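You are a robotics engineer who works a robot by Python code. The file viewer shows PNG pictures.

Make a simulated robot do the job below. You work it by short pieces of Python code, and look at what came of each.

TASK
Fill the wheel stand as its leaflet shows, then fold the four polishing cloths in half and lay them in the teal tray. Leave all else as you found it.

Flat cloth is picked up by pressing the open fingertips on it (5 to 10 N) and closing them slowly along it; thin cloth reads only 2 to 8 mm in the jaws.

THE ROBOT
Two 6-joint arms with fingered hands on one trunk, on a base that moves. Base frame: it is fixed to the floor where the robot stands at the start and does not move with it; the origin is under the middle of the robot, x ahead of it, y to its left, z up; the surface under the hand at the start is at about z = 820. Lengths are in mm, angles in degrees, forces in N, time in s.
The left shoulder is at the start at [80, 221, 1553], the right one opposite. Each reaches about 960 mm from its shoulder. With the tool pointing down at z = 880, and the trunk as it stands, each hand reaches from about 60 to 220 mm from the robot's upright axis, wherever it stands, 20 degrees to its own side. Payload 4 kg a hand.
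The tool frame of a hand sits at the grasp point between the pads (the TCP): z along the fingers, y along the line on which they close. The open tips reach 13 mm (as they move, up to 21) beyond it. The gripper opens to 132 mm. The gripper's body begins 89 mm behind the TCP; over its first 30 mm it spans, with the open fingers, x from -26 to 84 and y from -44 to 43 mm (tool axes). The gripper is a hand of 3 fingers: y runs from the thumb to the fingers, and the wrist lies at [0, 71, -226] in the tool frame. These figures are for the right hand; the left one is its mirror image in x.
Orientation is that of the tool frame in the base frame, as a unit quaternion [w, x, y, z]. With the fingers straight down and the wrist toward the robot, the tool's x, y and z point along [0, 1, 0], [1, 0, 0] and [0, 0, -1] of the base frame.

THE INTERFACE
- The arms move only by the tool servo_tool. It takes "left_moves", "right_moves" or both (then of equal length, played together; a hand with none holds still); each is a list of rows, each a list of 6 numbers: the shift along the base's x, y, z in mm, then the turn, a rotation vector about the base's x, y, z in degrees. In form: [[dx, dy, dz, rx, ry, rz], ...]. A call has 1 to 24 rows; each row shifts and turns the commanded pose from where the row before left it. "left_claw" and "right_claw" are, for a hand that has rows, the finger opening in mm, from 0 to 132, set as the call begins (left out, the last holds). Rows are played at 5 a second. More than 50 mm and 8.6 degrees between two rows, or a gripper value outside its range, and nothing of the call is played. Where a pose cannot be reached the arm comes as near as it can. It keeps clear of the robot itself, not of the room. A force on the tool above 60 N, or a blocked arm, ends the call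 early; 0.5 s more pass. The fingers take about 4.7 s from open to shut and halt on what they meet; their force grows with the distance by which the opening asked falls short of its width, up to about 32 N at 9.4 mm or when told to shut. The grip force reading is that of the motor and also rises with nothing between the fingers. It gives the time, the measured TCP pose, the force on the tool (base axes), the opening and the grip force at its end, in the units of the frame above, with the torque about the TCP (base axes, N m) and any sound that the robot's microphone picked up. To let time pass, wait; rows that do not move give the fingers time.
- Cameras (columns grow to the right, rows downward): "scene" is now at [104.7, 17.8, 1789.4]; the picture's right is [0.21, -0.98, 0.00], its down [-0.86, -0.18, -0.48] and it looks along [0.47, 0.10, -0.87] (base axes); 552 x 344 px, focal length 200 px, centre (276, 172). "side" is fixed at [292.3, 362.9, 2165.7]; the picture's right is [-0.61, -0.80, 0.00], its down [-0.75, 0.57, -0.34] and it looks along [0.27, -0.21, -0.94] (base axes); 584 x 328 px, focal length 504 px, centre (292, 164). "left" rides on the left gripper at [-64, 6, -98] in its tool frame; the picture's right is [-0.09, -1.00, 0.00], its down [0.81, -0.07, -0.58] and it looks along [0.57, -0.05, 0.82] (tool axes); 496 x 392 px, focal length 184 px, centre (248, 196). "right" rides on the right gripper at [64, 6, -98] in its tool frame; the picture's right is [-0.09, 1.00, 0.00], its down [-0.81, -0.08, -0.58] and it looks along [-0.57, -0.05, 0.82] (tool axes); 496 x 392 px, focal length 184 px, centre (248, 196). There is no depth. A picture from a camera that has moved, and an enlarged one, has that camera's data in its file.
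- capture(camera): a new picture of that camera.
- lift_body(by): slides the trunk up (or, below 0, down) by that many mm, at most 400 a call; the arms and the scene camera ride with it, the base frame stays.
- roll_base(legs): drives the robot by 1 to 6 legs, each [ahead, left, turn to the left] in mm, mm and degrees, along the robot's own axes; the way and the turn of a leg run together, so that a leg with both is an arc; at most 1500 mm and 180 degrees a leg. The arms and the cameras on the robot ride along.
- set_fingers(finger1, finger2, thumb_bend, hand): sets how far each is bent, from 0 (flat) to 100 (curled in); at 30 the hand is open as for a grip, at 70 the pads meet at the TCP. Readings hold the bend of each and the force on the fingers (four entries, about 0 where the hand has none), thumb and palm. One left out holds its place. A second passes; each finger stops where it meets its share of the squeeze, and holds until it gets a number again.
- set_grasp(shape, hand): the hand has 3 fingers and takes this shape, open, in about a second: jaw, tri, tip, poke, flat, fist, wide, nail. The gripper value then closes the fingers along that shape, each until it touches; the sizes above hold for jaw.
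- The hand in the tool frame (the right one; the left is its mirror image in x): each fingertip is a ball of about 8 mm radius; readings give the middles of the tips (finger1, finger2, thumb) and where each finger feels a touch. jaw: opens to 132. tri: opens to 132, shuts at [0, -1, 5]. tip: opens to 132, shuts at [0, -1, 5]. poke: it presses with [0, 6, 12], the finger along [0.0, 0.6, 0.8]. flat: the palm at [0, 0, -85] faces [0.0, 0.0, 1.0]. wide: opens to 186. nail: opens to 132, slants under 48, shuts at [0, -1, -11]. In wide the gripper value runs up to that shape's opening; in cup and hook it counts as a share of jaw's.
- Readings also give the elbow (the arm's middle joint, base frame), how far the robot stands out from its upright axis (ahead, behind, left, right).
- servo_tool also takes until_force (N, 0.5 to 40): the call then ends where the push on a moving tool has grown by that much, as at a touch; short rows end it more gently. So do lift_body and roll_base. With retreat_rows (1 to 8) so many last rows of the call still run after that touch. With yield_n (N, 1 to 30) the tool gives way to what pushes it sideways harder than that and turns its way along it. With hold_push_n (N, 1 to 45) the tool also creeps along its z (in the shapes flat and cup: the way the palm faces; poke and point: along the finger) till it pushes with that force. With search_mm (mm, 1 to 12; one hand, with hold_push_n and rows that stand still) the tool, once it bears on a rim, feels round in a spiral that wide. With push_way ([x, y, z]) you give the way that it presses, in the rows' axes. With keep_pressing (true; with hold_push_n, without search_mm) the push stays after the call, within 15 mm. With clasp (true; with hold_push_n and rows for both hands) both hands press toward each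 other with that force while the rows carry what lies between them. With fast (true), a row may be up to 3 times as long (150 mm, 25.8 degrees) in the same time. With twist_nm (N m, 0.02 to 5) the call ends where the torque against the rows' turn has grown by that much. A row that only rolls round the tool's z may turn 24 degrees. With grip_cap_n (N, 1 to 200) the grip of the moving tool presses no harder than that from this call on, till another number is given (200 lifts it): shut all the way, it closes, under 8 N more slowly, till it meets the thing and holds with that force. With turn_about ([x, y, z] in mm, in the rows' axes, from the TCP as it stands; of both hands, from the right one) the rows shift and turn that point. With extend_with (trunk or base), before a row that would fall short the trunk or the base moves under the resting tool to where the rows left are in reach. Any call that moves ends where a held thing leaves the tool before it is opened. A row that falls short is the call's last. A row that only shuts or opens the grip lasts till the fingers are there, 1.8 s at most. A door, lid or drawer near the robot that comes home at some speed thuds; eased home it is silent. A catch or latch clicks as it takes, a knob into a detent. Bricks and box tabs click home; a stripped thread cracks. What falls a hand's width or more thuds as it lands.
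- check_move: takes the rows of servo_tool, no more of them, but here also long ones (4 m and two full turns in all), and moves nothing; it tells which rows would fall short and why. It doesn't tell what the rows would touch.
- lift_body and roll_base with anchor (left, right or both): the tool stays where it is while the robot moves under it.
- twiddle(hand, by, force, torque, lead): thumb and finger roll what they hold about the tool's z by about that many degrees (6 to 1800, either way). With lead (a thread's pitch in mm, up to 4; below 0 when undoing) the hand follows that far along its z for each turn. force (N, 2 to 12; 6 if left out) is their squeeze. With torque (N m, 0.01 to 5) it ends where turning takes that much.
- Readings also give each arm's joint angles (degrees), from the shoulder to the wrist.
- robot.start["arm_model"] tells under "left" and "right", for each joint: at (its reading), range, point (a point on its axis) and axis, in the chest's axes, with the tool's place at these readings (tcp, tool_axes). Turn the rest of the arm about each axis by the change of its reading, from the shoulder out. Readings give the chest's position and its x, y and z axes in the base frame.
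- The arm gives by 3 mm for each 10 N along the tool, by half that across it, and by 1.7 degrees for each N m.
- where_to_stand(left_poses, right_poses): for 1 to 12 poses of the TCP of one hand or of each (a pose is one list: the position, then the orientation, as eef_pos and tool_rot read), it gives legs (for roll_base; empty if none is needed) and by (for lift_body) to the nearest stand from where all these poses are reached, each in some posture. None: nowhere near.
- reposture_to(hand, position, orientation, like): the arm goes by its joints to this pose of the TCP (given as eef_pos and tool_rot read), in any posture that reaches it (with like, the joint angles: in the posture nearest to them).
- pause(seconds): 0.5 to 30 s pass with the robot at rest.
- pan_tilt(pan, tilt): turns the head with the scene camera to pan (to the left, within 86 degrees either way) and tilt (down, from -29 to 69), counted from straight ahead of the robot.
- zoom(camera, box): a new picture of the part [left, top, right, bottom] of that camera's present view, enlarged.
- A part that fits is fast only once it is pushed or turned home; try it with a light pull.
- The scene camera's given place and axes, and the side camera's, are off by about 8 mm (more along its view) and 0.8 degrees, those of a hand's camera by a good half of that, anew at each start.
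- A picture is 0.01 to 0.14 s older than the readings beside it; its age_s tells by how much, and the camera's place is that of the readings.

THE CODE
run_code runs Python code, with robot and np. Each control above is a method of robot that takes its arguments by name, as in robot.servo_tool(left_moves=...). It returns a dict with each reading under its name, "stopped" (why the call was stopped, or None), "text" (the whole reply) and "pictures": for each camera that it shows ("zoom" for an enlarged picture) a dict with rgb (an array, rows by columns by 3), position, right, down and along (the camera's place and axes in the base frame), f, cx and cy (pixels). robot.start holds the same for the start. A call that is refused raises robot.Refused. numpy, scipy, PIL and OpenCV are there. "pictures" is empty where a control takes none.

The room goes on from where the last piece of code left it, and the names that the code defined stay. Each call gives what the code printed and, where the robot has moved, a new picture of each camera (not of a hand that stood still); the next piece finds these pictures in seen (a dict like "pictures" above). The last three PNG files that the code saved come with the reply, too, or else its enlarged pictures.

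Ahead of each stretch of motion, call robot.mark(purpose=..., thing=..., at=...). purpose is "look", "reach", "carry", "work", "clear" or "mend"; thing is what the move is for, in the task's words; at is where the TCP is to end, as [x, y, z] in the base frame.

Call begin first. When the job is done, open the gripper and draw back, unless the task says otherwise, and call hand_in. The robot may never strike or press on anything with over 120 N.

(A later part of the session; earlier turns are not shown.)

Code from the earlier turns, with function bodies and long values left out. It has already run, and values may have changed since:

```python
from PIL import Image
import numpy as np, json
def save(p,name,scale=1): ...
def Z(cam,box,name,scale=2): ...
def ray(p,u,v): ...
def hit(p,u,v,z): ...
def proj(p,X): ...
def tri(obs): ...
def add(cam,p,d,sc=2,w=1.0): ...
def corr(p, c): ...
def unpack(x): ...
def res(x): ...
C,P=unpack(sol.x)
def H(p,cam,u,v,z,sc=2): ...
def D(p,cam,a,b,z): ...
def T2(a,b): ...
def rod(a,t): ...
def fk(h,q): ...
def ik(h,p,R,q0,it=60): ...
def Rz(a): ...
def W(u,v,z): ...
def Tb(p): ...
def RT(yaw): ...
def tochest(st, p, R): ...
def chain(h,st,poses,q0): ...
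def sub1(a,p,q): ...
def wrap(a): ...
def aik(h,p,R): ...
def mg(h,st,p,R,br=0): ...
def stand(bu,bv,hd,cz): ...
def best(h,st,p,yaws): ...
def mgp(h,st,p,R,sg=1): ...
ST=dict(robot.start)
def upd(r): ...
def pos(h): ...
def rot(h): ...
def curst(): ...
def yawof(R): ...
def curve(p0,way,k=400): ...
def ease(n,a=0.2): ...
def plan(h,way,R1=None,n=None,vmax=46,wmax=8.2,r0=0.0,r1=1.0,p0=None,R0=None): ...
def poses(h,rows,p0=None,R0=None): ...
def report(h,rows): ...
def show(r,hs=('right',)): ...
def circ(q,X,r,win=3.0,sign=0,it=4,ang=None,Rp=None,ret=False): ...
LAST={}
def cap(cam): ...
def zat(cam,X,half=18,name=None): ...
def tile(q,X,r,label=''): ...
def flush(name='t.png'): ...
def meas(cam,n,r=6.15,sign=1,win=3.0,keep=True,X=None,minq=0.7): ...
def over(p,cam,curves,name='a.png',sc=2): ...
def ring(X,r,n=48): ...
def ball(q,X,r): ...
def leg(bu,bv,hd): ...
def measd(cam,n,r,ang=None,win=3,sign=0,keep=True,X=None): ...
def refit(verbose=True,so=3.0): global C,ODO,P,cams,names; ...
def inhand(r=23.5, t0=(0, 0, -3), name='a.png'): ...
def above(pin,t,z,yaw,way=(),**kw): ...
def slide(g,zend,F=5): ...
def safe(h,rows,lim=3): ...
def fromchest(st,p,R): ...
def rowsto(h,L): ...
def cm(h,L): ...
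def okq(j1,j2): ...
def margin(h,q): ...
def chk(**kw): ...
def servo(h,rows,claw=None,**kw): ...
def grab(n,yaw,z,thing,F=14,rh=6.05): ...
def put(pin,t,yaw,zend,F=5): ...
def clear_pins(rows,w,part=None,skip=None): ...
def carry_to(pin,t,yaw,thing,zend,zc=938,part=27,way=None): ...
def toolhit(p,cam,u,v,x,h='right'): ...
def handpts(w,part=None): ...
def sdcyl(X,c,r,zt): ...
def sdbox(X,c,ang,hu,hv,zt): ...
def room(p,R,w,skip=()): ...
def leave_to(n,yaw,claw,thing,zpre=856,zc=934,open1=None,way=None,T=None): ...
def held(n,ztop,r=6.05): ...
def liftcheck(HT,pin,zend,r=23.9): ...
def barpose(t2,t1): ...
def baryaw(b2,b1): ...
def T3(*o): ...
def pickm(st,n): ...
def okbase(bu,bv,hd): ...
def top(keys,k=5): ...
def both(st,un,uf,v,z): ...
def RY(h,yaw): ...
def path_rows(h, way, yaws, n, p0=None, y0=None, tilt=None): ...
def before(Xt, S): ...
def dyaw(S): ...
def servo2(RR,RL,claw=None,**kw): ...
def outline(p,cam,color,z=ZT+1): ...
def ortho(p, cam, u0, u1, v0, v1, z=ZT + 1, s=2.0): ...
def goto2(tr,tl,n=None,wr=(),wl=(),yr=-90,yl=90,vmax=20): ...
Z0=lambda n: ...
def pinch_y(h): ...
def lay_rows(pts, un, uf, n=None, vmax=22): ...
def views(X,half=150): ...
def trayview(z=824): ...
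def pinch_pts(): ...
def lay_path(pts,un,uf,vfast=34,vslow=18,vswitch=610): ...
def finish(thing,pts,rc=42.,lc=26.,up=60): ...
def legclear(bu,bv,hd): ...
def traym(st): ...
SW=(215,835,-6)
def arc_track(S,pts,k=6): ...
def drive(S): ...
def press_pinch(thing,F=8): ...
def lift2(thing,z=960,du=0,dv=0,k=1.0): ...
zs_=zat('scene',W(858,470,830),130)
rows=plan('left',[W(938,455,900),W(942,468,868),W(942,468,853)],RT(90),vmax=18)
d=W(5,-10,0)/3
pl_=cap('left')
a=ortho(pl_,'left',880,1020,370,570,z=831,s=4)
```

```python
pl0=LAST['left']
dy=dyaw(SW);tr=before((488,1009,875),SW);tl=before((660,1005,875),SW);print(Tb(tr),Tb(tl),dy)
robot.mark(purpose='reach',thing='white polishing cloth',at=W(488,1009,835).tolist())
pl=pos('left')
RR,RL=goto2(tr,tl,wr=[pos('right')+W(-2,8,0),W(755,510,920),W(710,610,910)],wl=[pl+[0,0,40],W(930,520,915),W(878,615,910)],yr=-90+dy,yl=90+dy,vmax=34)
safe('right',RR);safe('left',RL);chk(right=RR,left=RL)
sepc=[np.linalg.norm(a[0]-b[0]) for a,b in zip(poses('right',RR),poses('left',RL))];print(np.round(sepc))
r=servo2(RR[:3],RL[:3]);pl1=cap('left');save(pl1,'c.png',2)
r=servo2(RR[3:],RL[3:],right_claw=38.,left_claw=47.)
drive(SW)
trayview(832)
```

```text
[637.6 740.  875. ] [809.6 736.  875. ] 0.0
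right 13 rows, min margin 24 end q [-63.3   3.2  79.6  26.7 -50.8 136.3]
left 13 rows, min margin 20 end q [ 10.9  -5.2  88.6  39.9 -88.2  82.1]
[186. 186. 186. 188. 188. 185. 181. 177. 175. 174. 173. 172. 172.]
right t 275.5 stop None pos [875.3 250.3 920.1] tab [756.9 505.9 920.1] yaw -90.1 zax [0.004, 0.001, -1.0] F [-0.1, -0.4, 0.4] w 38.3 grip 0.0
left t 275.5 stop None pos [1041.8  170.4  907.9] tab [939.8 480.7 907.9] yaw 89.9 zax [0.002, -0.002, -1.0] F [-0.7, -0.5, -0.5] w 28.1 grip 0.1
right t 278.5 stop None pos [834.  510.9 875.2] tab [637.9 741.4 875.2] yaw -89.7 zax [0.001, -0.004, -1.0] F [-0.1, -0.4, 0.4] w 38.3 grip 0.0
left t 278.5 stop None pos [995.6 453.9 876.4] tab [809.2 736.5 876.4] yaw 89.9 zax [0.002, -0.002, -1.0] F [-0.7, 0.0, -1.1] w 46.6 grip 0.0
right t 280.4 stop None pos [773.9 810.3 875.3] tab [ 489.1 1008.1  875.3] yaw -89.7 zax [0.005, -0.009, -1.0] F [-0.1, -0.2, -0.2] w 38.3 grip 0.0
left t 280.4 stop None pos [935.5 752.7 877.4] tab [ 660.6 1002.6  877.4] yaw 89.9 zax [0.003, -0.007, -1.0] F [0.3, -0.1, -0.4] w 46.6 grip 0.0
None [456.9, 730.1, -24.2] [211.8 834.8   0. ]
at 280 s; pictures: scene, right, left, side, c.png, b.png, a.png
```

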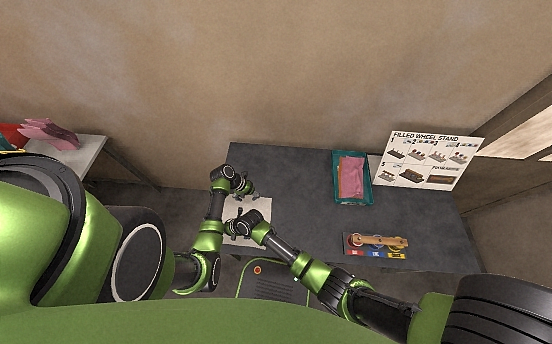

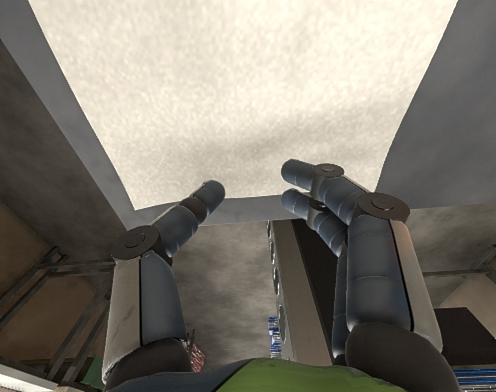

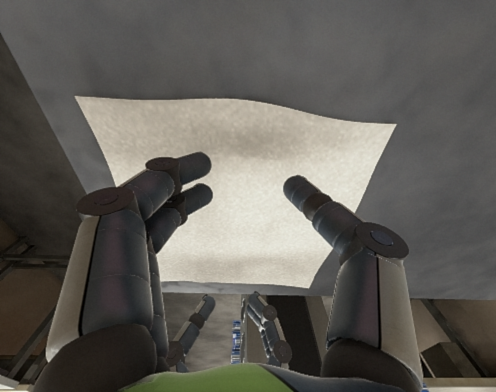

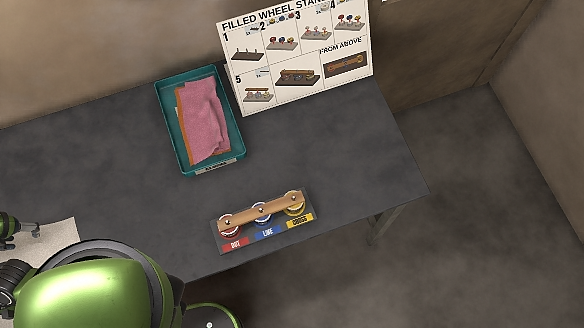

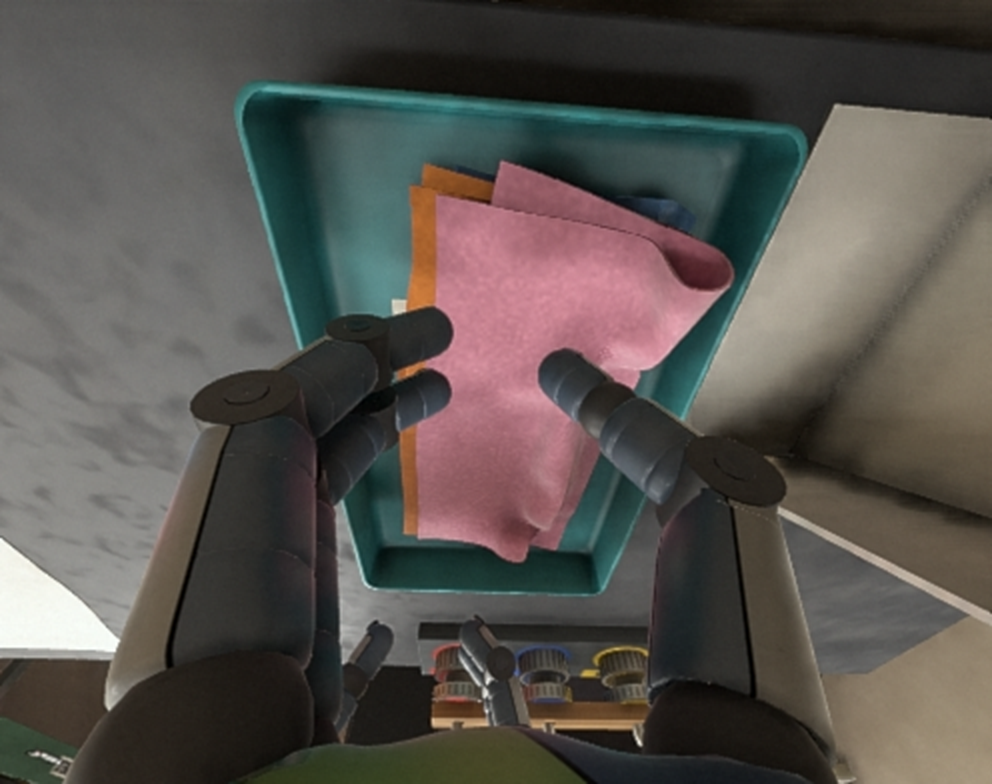

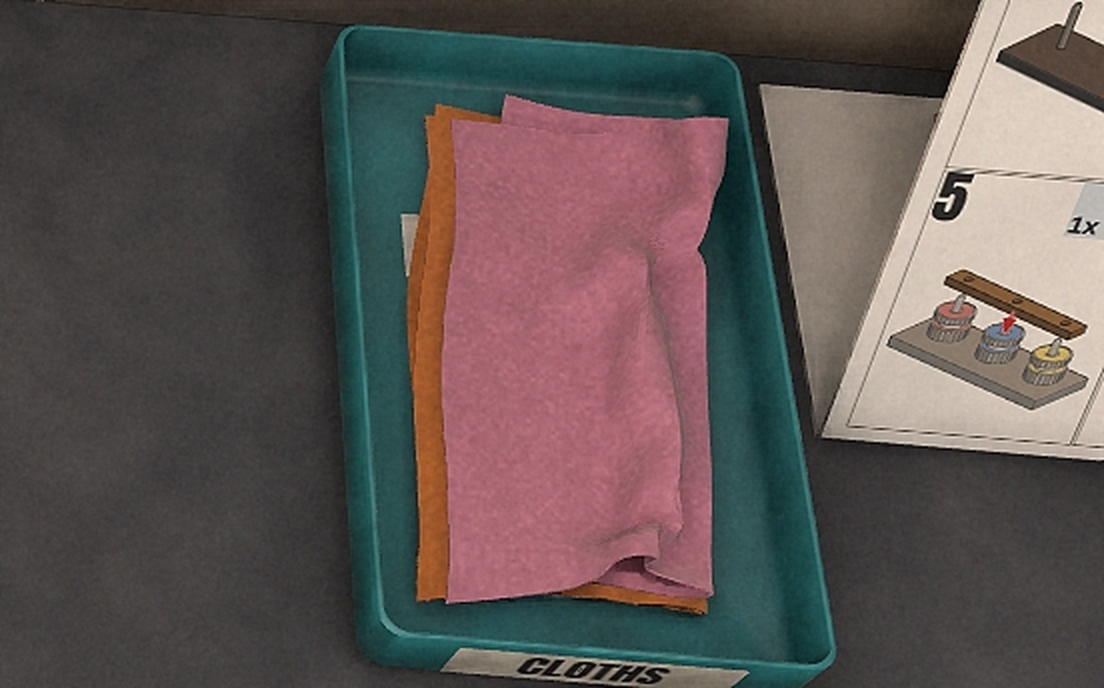

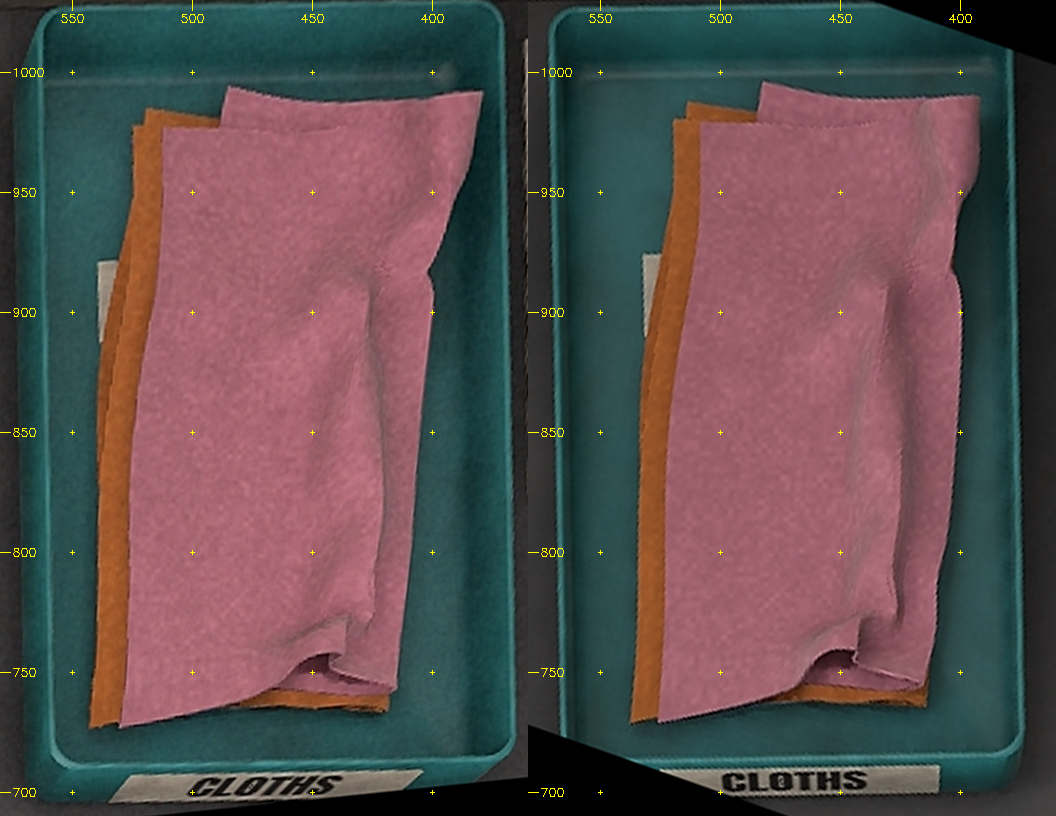

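```python
pr_=cap('right');print([Tb(H(pr_,'right',u,v,819,1)) for u,v in ((134,211),(108,160),(394,140),(376,188))])
RR,RL=goto2(W(487,1009,838),W(660,1005,846),vmax=14)
safe('right',RR);safe('left',RL,1);chk(right=RR,left=RL)
r=servo2(RR,RL)
robot.mark(purpose='work',thing='white polishing cloth',at=W(487,1009,835).tolist())
r=servo('right',Z0(6),hold_push_n=7)
r=servo('right',Z0(4),claw=0,hold_push_n=7,grip_cap_n=20)
print(ST['right_fingertips'])
save(cap('left'),'b.png',2);save(cap('right'),'c.png',2)
```

```text
[array([ 442.2, 1138.1,  819. ]), array([ 501.1, 1135.7,  819. ]), array([497.9, 885.8, 819. ]), array([449.7, 886. , 819. ])]
right 4 rows, min margin 37 end q [-63.3   5.4  70.4  29.9 -45.  131.4]
left 4 rows, min margin 21 end q [ 11.4  -3.7  82.   40.1 -84.4  78.8]
right t 282.7 stop None pos [772.9 808.7 838.2] tab [ 488.7 1006.3  838.2] yaw -90.1 zax [0.003, 0.004, -1.0] F [-0.2, 0.1, 0.0] w 38.3 grip 0.0
left t 282.7 stop None pos [936.8 753.1 845.4] tab [ 661.7 1003.4  845.4] yaw 89.9 zax [0.001, 0.004, -1.0] F [0.0, -0.1, -0.4] w 46.6 grip 0.1
right t 284.5 stop None pos [773.5 809.  835.3] tab [ 489.2 1006.7  835.3] yaw -90.1 zax [-0.0, -0.002, -1.0] F [-2.3, -0.8, 8.2] w 38.1 grip 0.0
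right t 287.1 stop None pos [773.4 808.4 833.2] tab [ 489.3 1006.1  833.2] yaw -90.1 zax [-0.001, 0.004, -1.0] F [-1.3, -2.4, 6.2] w 9.4 grip 20.1
[[11.7, 14.9, 3.3], [-12.9, 15.3, 3.4], [0.1, 4.4, -0.5]]
at 287 s; pictures: scene, right, left, side, b.png, c.png
```

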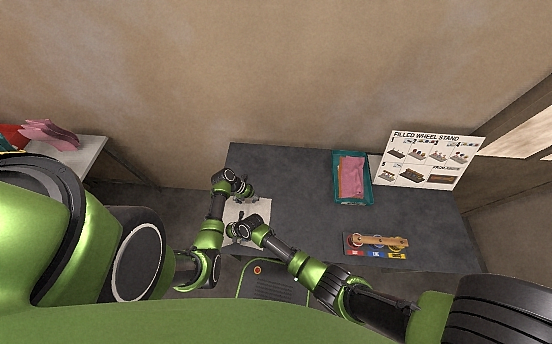

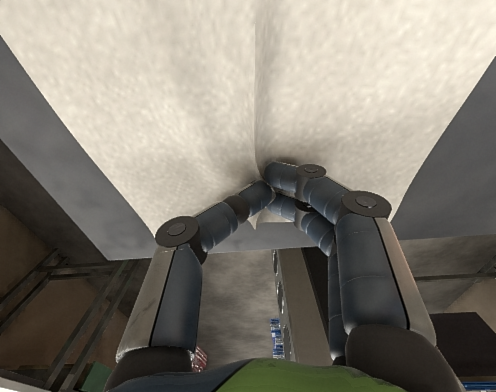

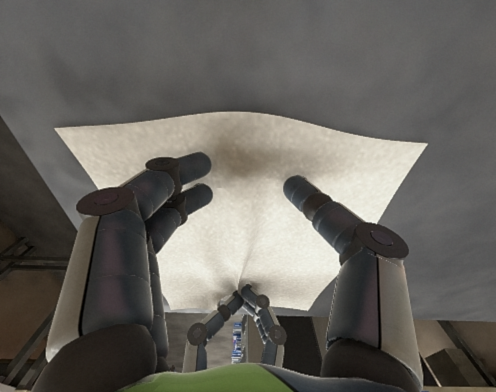

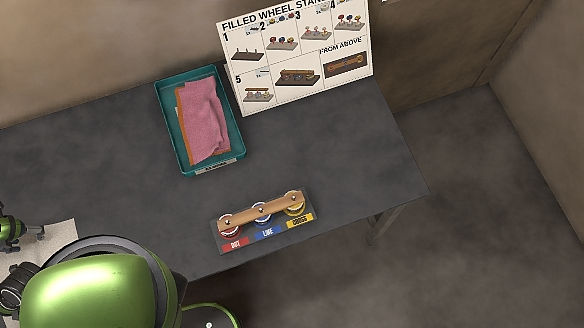

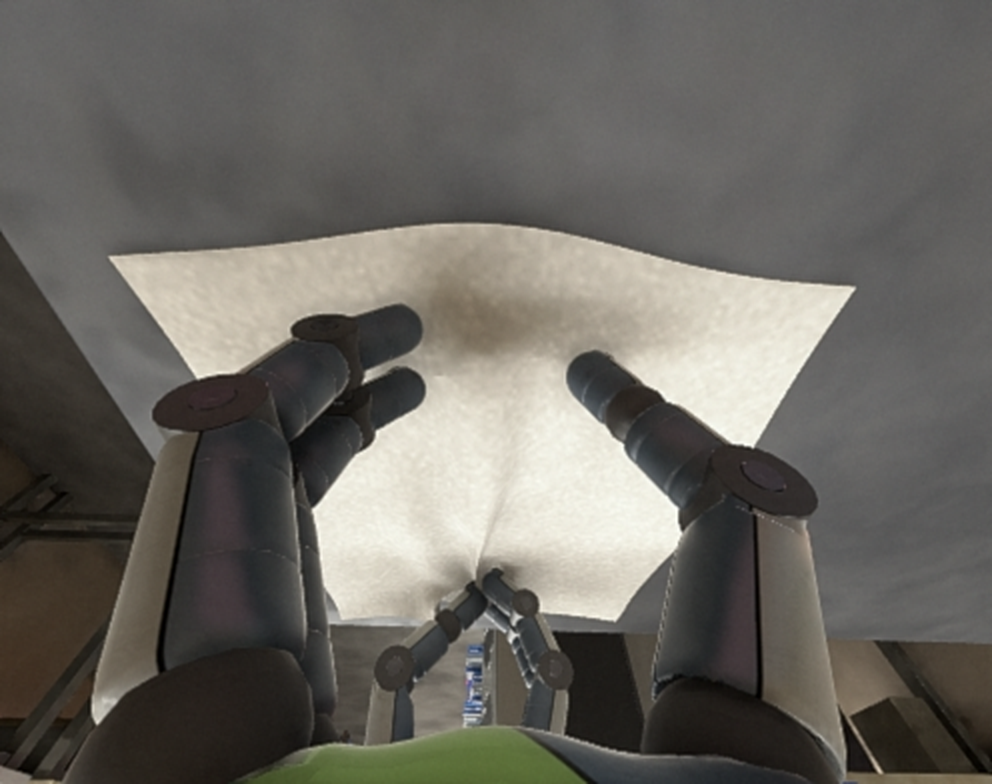

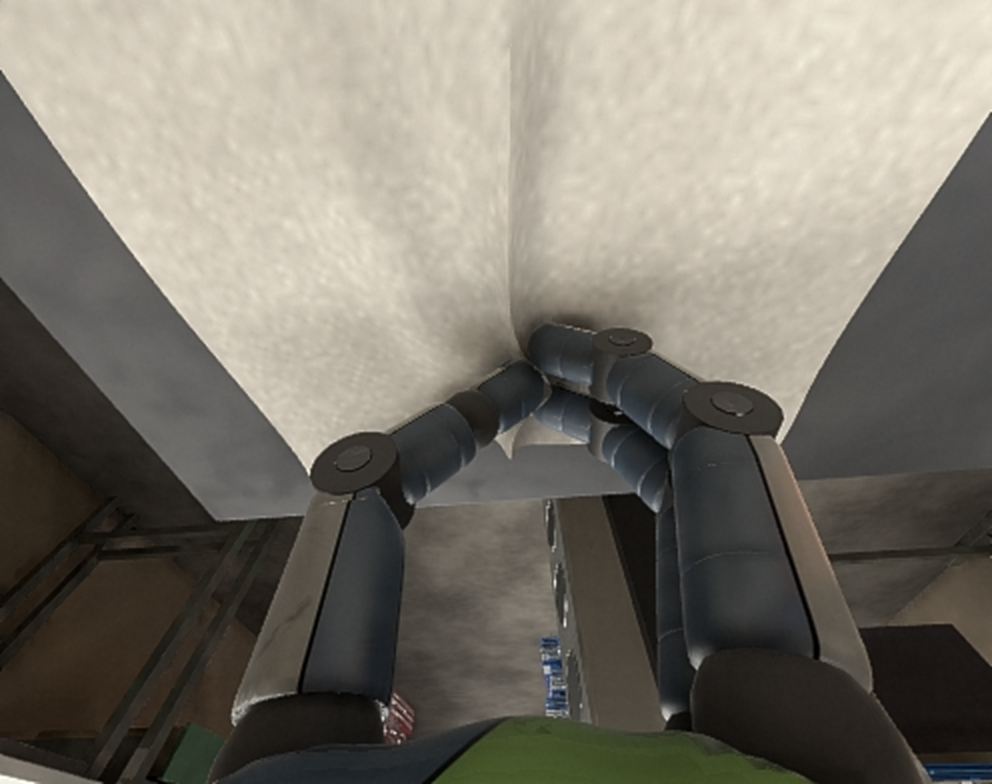

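```python
print(Tb(pos('left')),Tb(pos('right')))
p=robot.capture(camera='left'); q=robot.capture(camera='scene')
from PIL import Image
Image.fromarray(p['pictures']['left']['rgb']).resize((992,784)).save('l.png')
Image.fromarray(q['pictures']['scene']['rgb']).resize((1104,688)).save('s.png')
```

```text
[ 661.4 1003.1  845.6] [ 489.3 1006.1  833.2]
at 287 s; pictures: l.png, s.png
```

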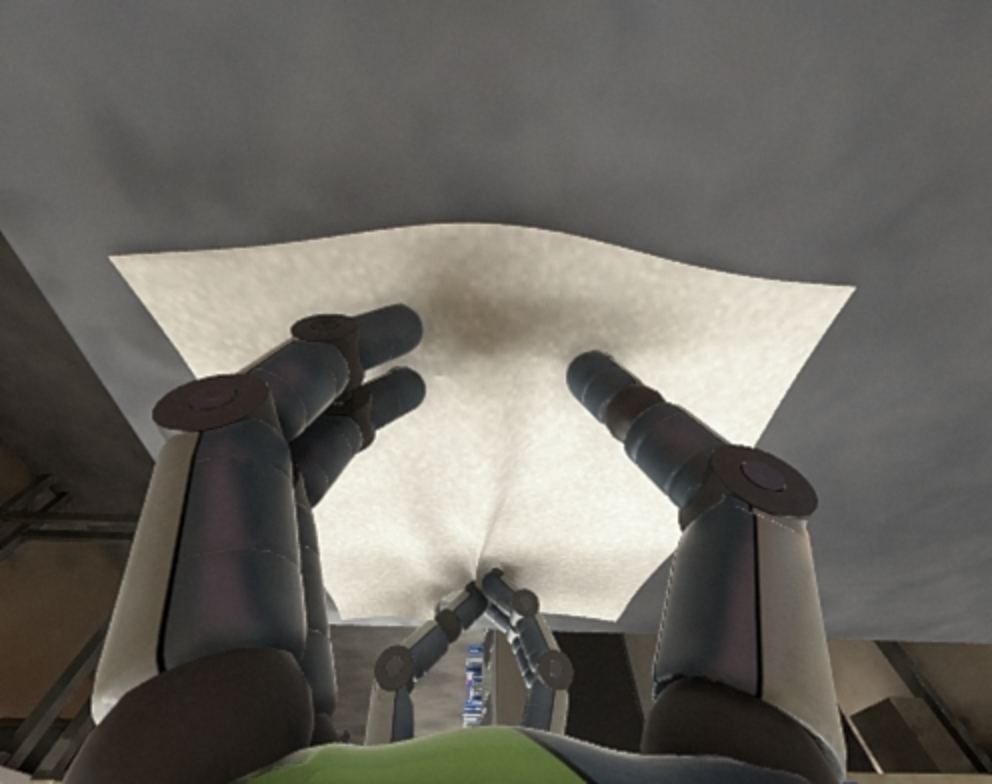

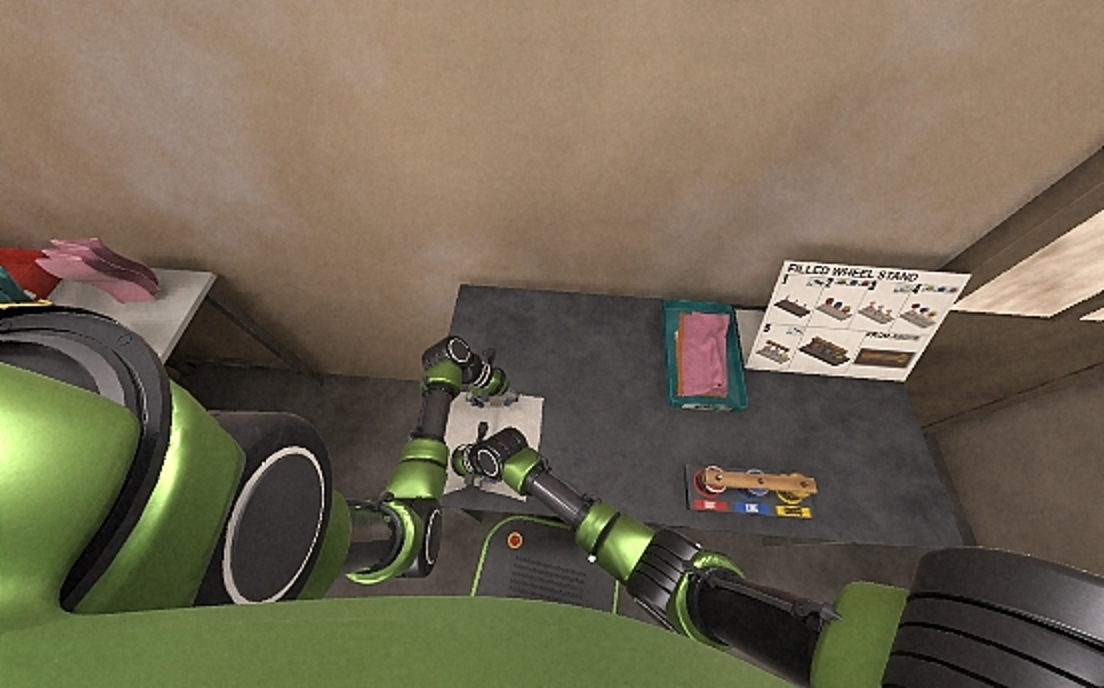

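```python
p=cap('left')
for z in (819,822):
    c=[Tb(H(p,'left',*x,z)) for x in ((108,256),(856,287),(470,223),(341,618),(617,621))]
    print(z,np.round(c,1).tolist(),(c[0]+c[1])/2,np.linalg.norm(c[0]-c[1]),(c[3]+c[4])/2)
print(pinch_pts())
```

```text
819 [[681.0, 1134.2, 819.0], [693.9, 881.5, 819.0], [702.1, 1015.2, 819.0], [425.4, 1096.1, 819.0], [441.0, 893.5, 819.0]] [ 687.4 1007.9  819. ] 253.01594869924224 [433.2 994.8 819. ]
822 [[682.1, 1131.2, 822.0], [694.6, 884.6, 822.0], [702.6, 1015.0, 822.0], [432.6, 1094.0, 822.0], [447.8, 896.3, 822.0]] [ 688.3 1007.9  822. ] 246.94356593046064 [440.2 995.2 822. ]
(array([489.2, 996.4, 833.2]), array([ 661.4, 1002.4,  845.6]))
at 287 s; pictures: none, as the robot has not moved
```

```python
t=W(659,1005.5,837.5)
robot.mark(purpose='reach',thing='white polishing cloth',at=W(659,1005.5,833).tolist())
rows=plan('left',[t],RT(90),n=2)
servo('left',rows)
servo('left',Z0(6),hold_push_n=8)
r=servo('left',Z0(6),claw=0,hold_push_n=8,grip_cap_n=20)
print(ST['left_width'],ST['left_finger_force'],ST['left_fingertips'],pinch_y('left'),pinch_pts())
save(cap('left'),'b.png',2);save(cap('right'),'c.png',2)
```

```text
left t 288.1 stop None pos [934.3 755.8 837.5] tab [ 658.5 1005.2  837.5] yaw 89.9 zax [0.001, 0.004, -1.0] F [0.1, -1.1, 0.4] w 46.6 grip 0.1
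left t 289.9 stop None pos [934.5 755.6 835.1] tab [ 658.8 1005.1  835.1] yaw 89.9 zax [0.002, 0.002, -1.0] F [-1.3, 0.5, 8.2] w 46.3 grip 0.1
left t 292.4 stop None pos [934.7 756.  831.7] tab [ 658.8 1005.5  831.7] yaw 90.2 zax [0.0, 0.0, -1.0] F [-1.0, 2.4, 9.1] w 13.9 grip 20.2
13.9 20.2 [[-11.5, 10.0, 1.6], [11.4, 5.2, 2.6], [0.3, -8.0, 0.0]] -0.20000000000000018 (array([489.2, 996.5, 833.2]), array([ 658.9, 1005.3,  831.7]))
at 292 s; pictures: scene, left, side, b.png, c.png
```

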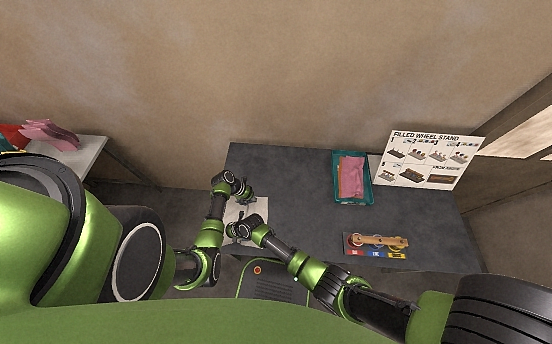

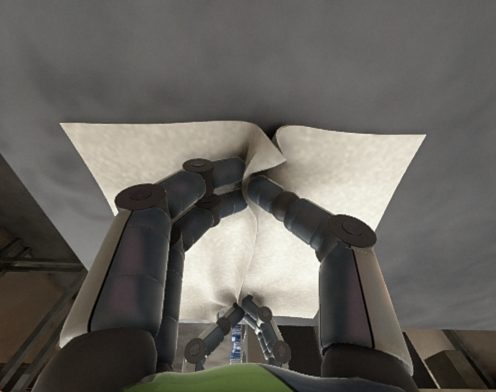

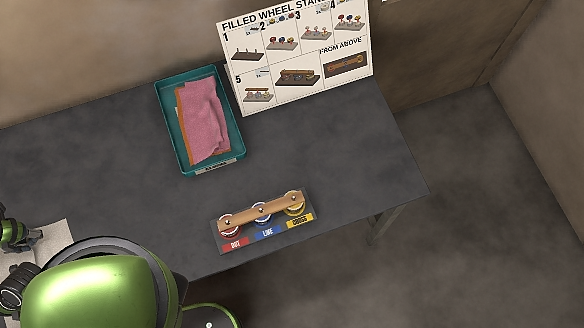

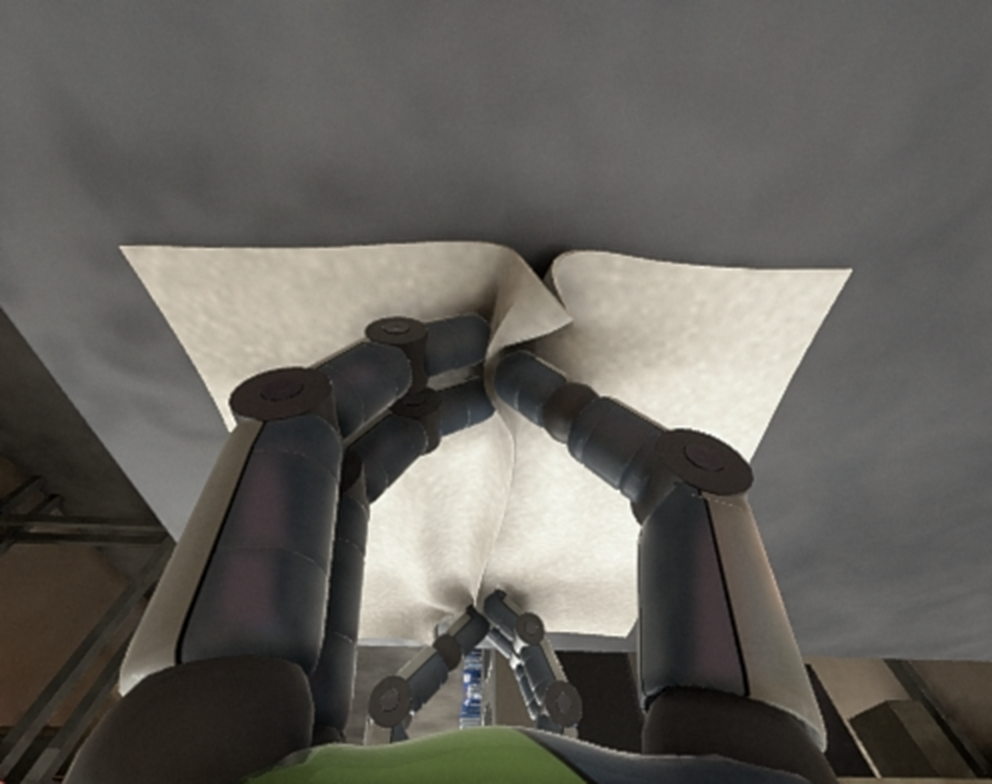

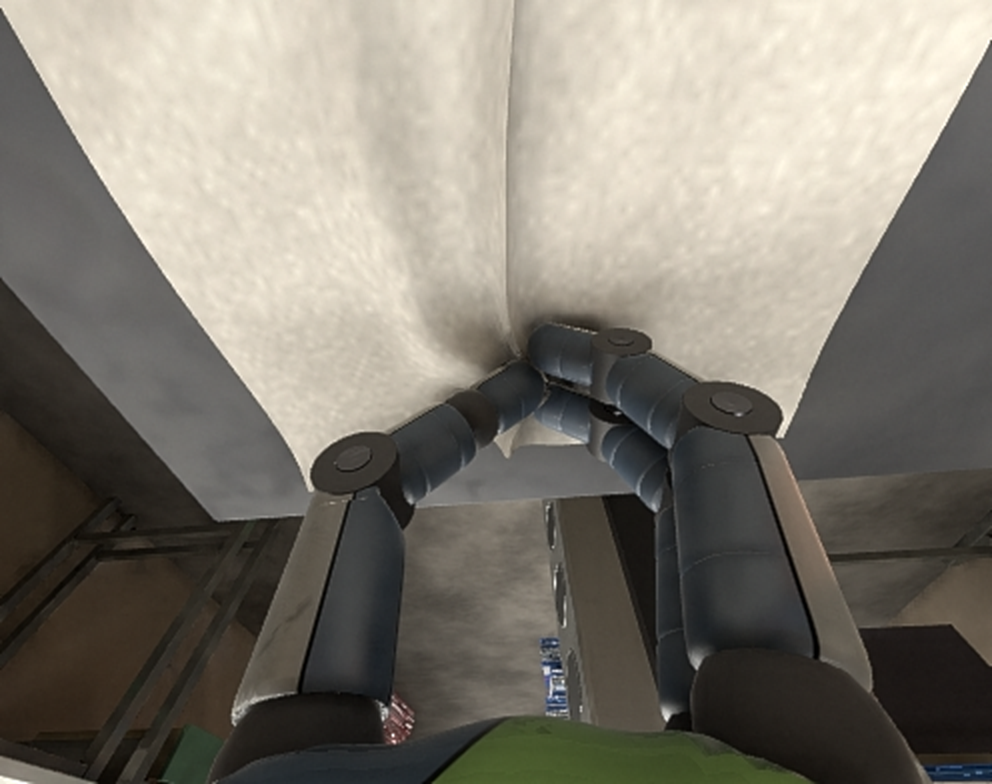

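```python
sep,m=lift2('white polishing cloth',du=100,dv=-60,k=0.4)
print(sep,pinch_pts(),ST['left_width'],ST['right_width'])
save(cap('left'),'b.png',2);save(cap('right'),'c.png',2)
cap('scene');zat('scene',(pos('left')+pos('right'))/2-[0,0,60],190,'a.png')
```

```text
[489.2 996.5 833.2] [ 658.9 1005.3  831.7] 169.18468613118517
right 14 rows, min margin 34 end q [-47.4   5.4  91.2  30.9 -70.7 127.5]
left 14 rows, min margin 20 end q [  2.7   8.3  87.4  40.  -92.2  96.6]
right t 295.7 stop None pos [850.8 722.6 956.9] tab [589.2 948.1 956.9] yaw -89.6 zax [-0.006, 0.001, -1.0] F [-1.1, -1.0, 0.2] w 8.5 grip 19.9
left t 295.7 stop None pos [1010.7  666.7  957. ] tab [758.5 943.8 957. ] yaw 90.1 zax [-0.004, -0.001, -1.0] F [-0.8, 0.1, -0.3] w 10.3 grip 19.8
169.18468613118517 (array([589.3, 938.3, 956.9]), array([758.5, 943.2, 957. ])) 10.3 8.5
at 296 s; pictures: scene, right, left, side, b.png, c.png, a.png
```

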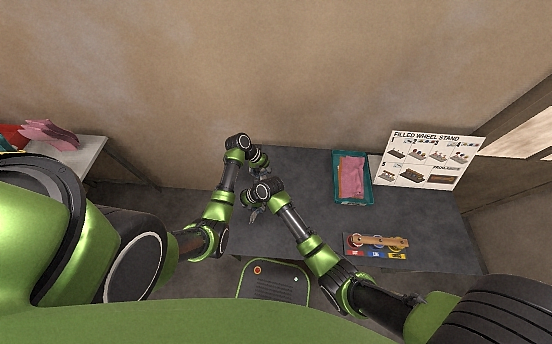

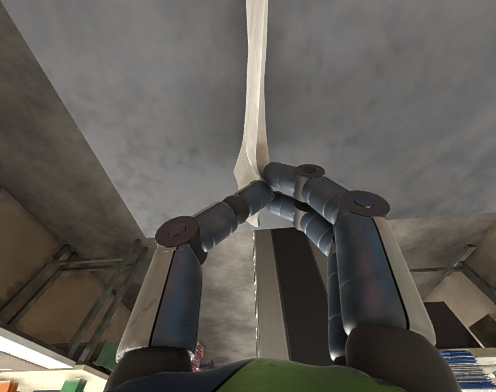

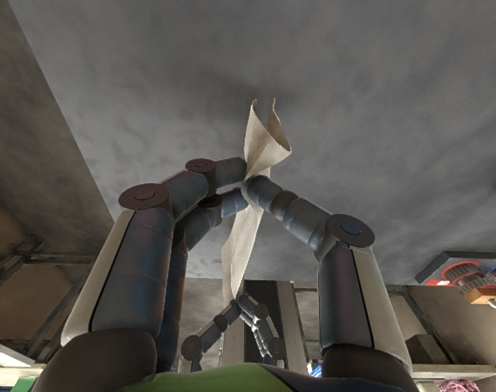

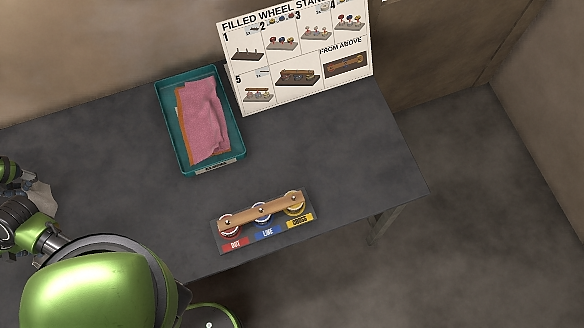

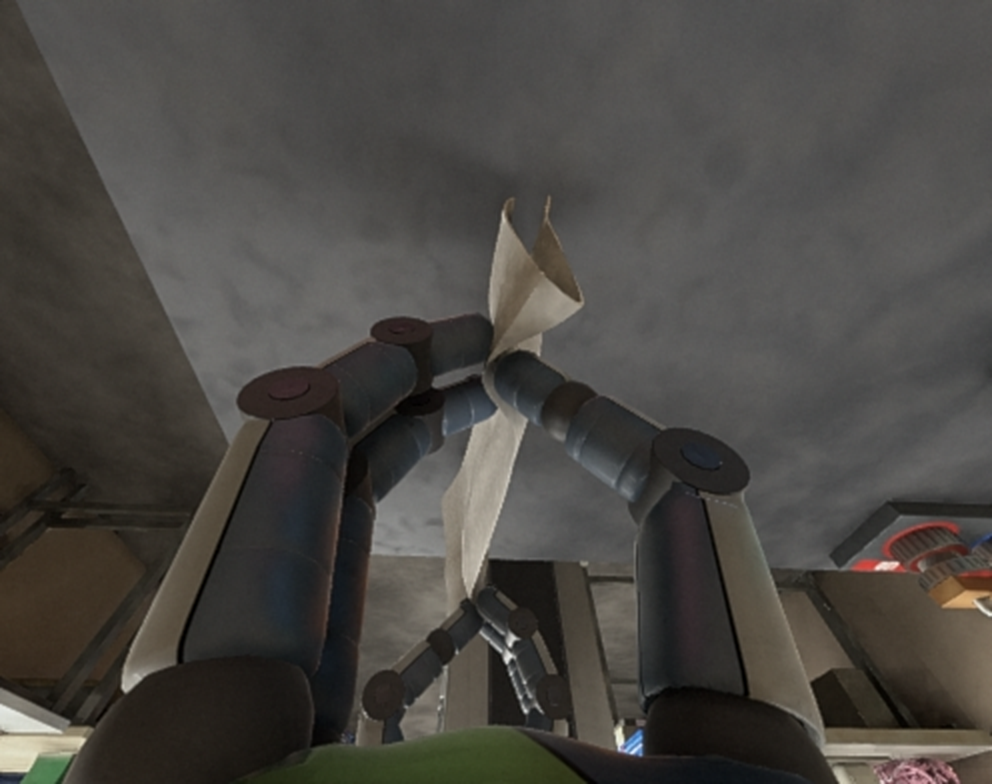

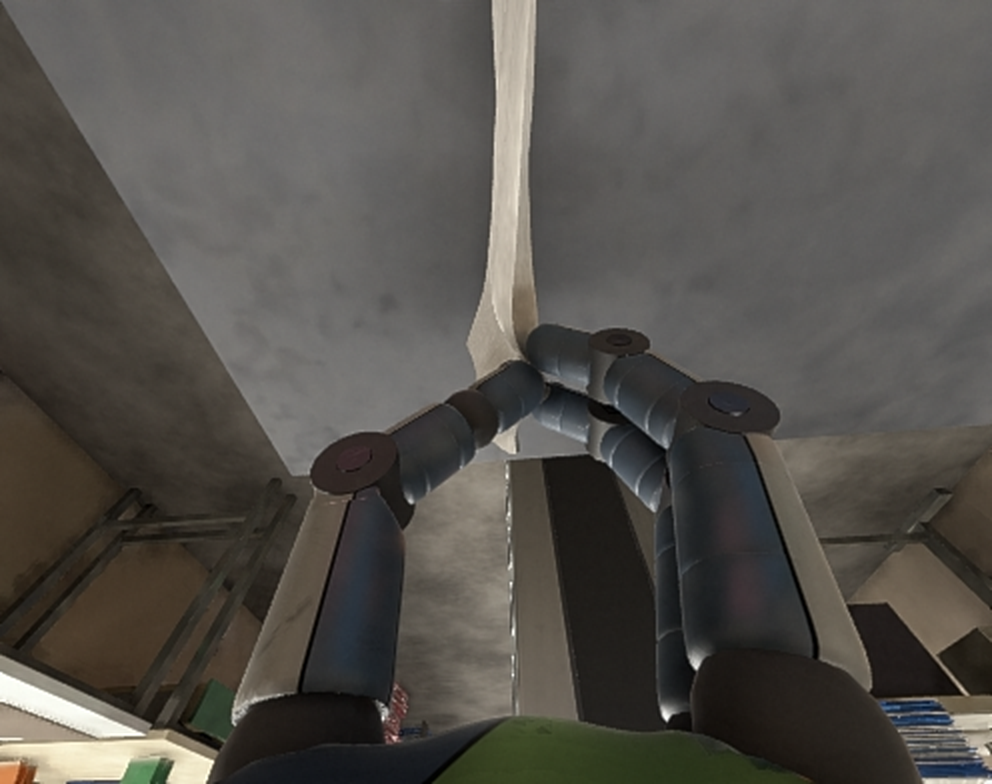

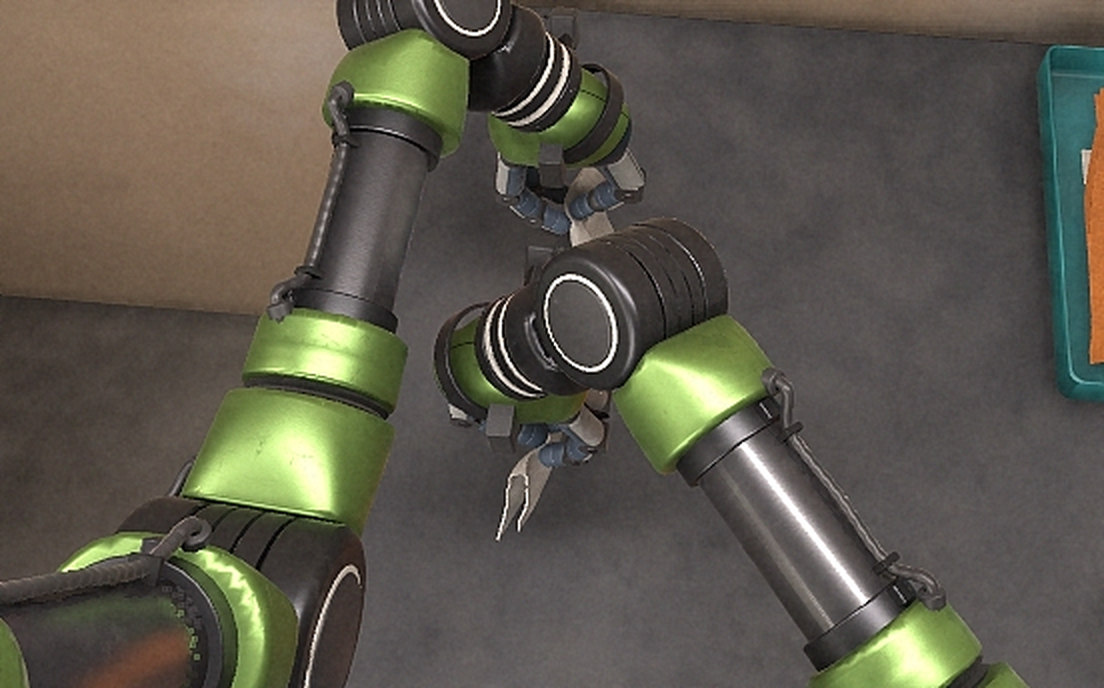

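```python
S=(368,560,-6.5)
x,y,h0=ST['robot x, y, heading']
def after(p,S):
    rel=Rz(-h0)@(np.array(p)-[x,y,0]);return Rz(S[2])@rel+[S[0],S[1],0]
print(after(pos('right'),S),after(pos('left'),S),leg(*S),ST['stands out'])
e=after(pos('right'),S)
robot.mark(purpose='carry',thing='white polishing cloth',at=W(*e).tolist())
drive(S)
print(pinch_pts())
trayview(835)
save(cap('left'),'c.png',2)
```

```text
[741.7 675.6 956.9] [911.1 670.7 957. ] [181.43184768361215, -252.52208504744905, -0.1999999999999993] [620.0, 290.0, 300.0, 320.0]
right t 299.0 stop None pos [915.8 419.3 957.2] tab [743.8 679.2 957.2] yaw -89.6 zax [-0.004, -0.001, -1.0] F [-0.2, -0.3, 0.3] w 7.1 grip 20.1
left t 299.0 stop None pos [1076.   363.6  956.6] tab [913.3 675.1 956.6] yaw 90.2 zax [-0.002, -0.002, -1.0] F [-0.9, -0.8, 0.2] w 10.3 grip 20.2
None [524.9, 424.9, -24.2] [369.9 565.    0. ]
(array([743.9, 669.6, 957.2]), array([913.3, 674.6, 956.6]))
at 300 s; pictures: scene, right, left, side, b.png, a.png, c.png
```

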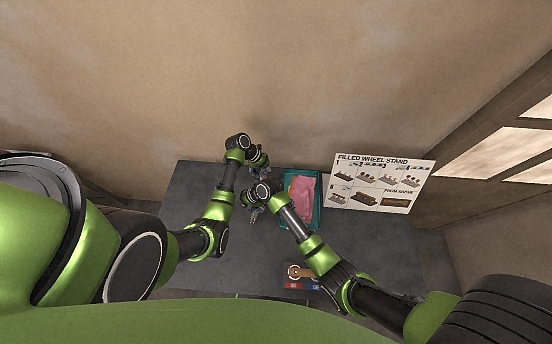

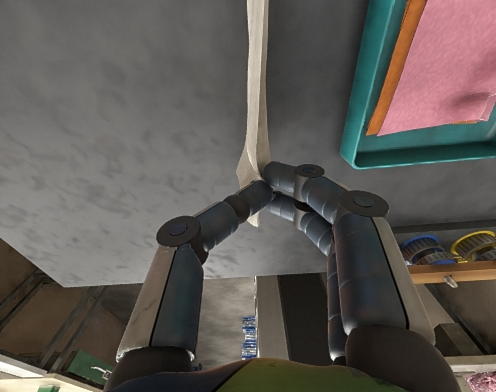

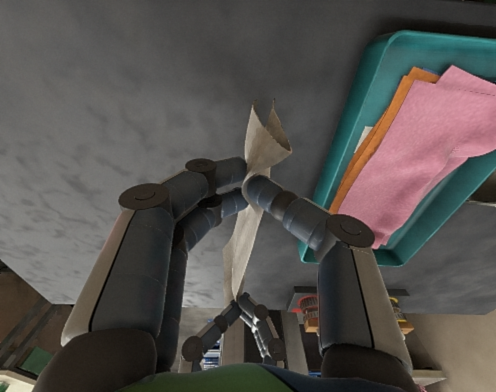

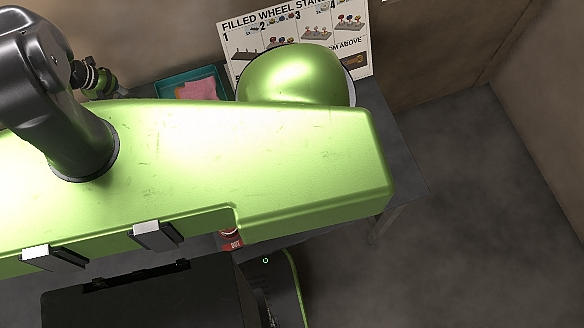

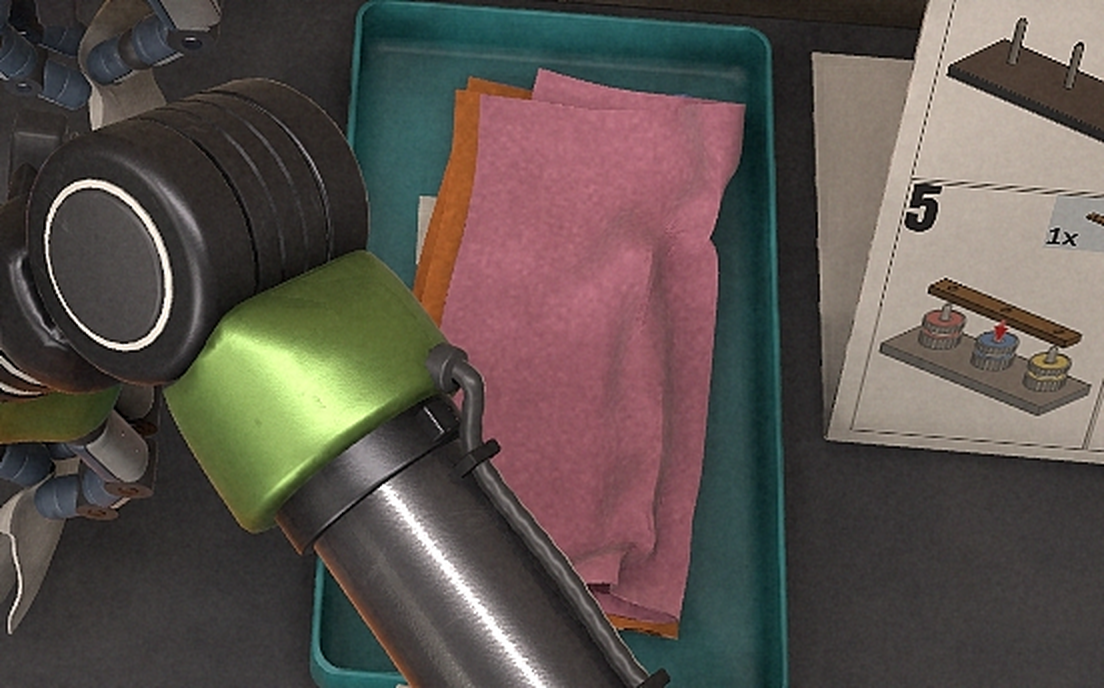

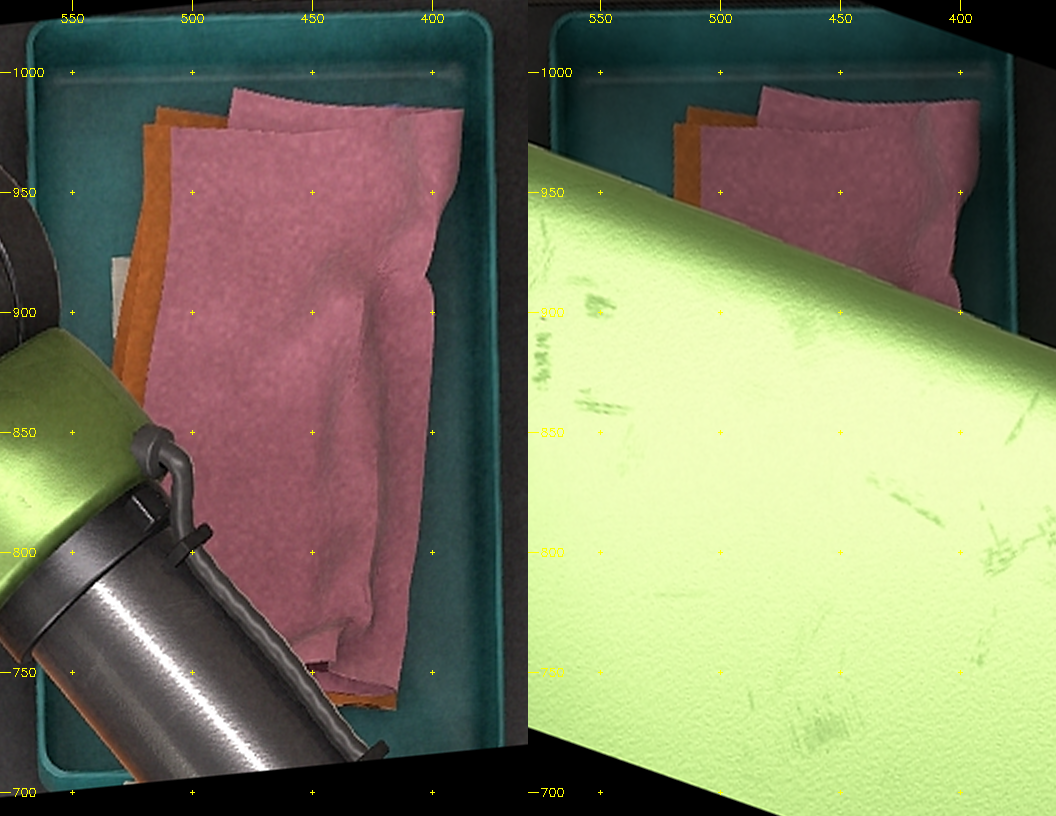

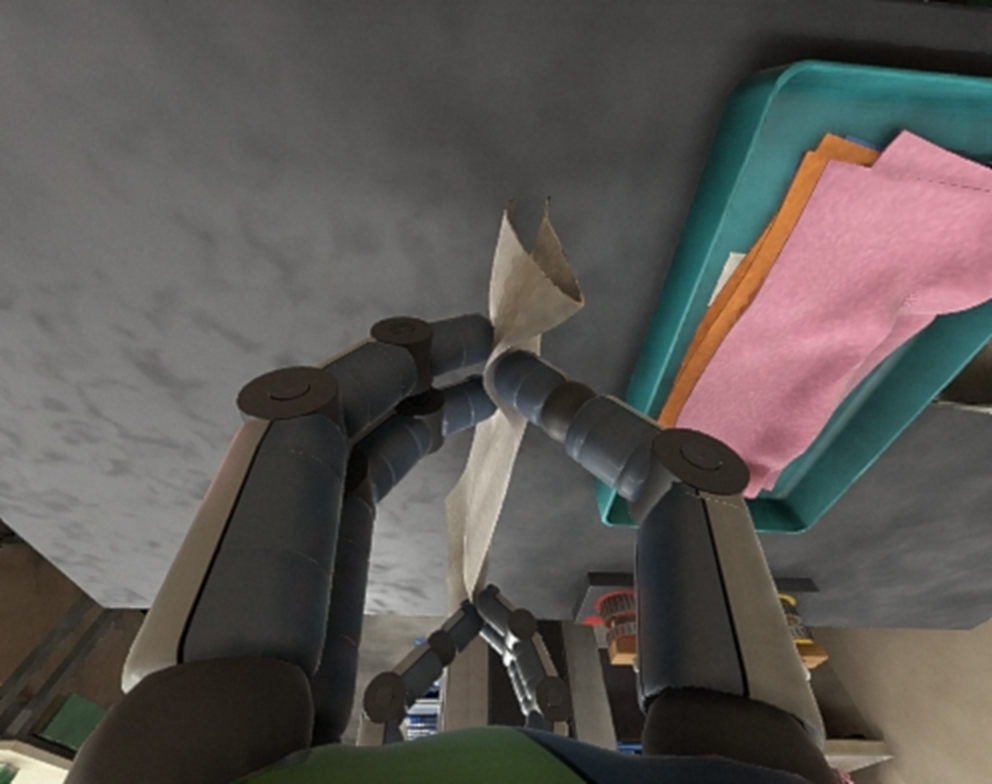

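```python
UN=773.;UF=UN+169.4
pts=[(-6,660,925),(0,618,899),(0,570,892),(0,520,892),(0,490,886),(0,468,880)]
RR,RL=lay_path(pts,UN,UF)
robot.mark(purpose='carry',thing='white polishing cloth',at=W(UN,445,872).tolist())
servo2(RR,RL)
print(pinch_pts())
views(W(858,490,845))
```

```text
right 13 rows, min margin 29 end q [-17.7  -3.6  87.9  40.  -78.5  95.2]
left 13 rows, min margin 25 end q [-20.5  26.7  47.2  41.3 -60.7 100.4]
right t 303.5 stop None pos [882.  218.2 880.2] tab [773.1 477.4 880.2] yaw -90.1 zax [-0.004, 0.003, -1.0] F [0.2, 0.3, 0.0] w 7.1 grip 20.1
left t 303.5 stop None pos [1041.3  160.5  880. ] tab [942.4 471.1 880. ] yaw 90.2 zax [-0.002, -0.002, -1.0] F [0.0, 0.3, -0.2] w 10.3 grip 19.7
(array([773.1, 467.8, 880.2]), array([942.4, 470.6, 880. ]))
at 304 s; pictures: scene, right, left, side, a.png, b.png, c.png
```

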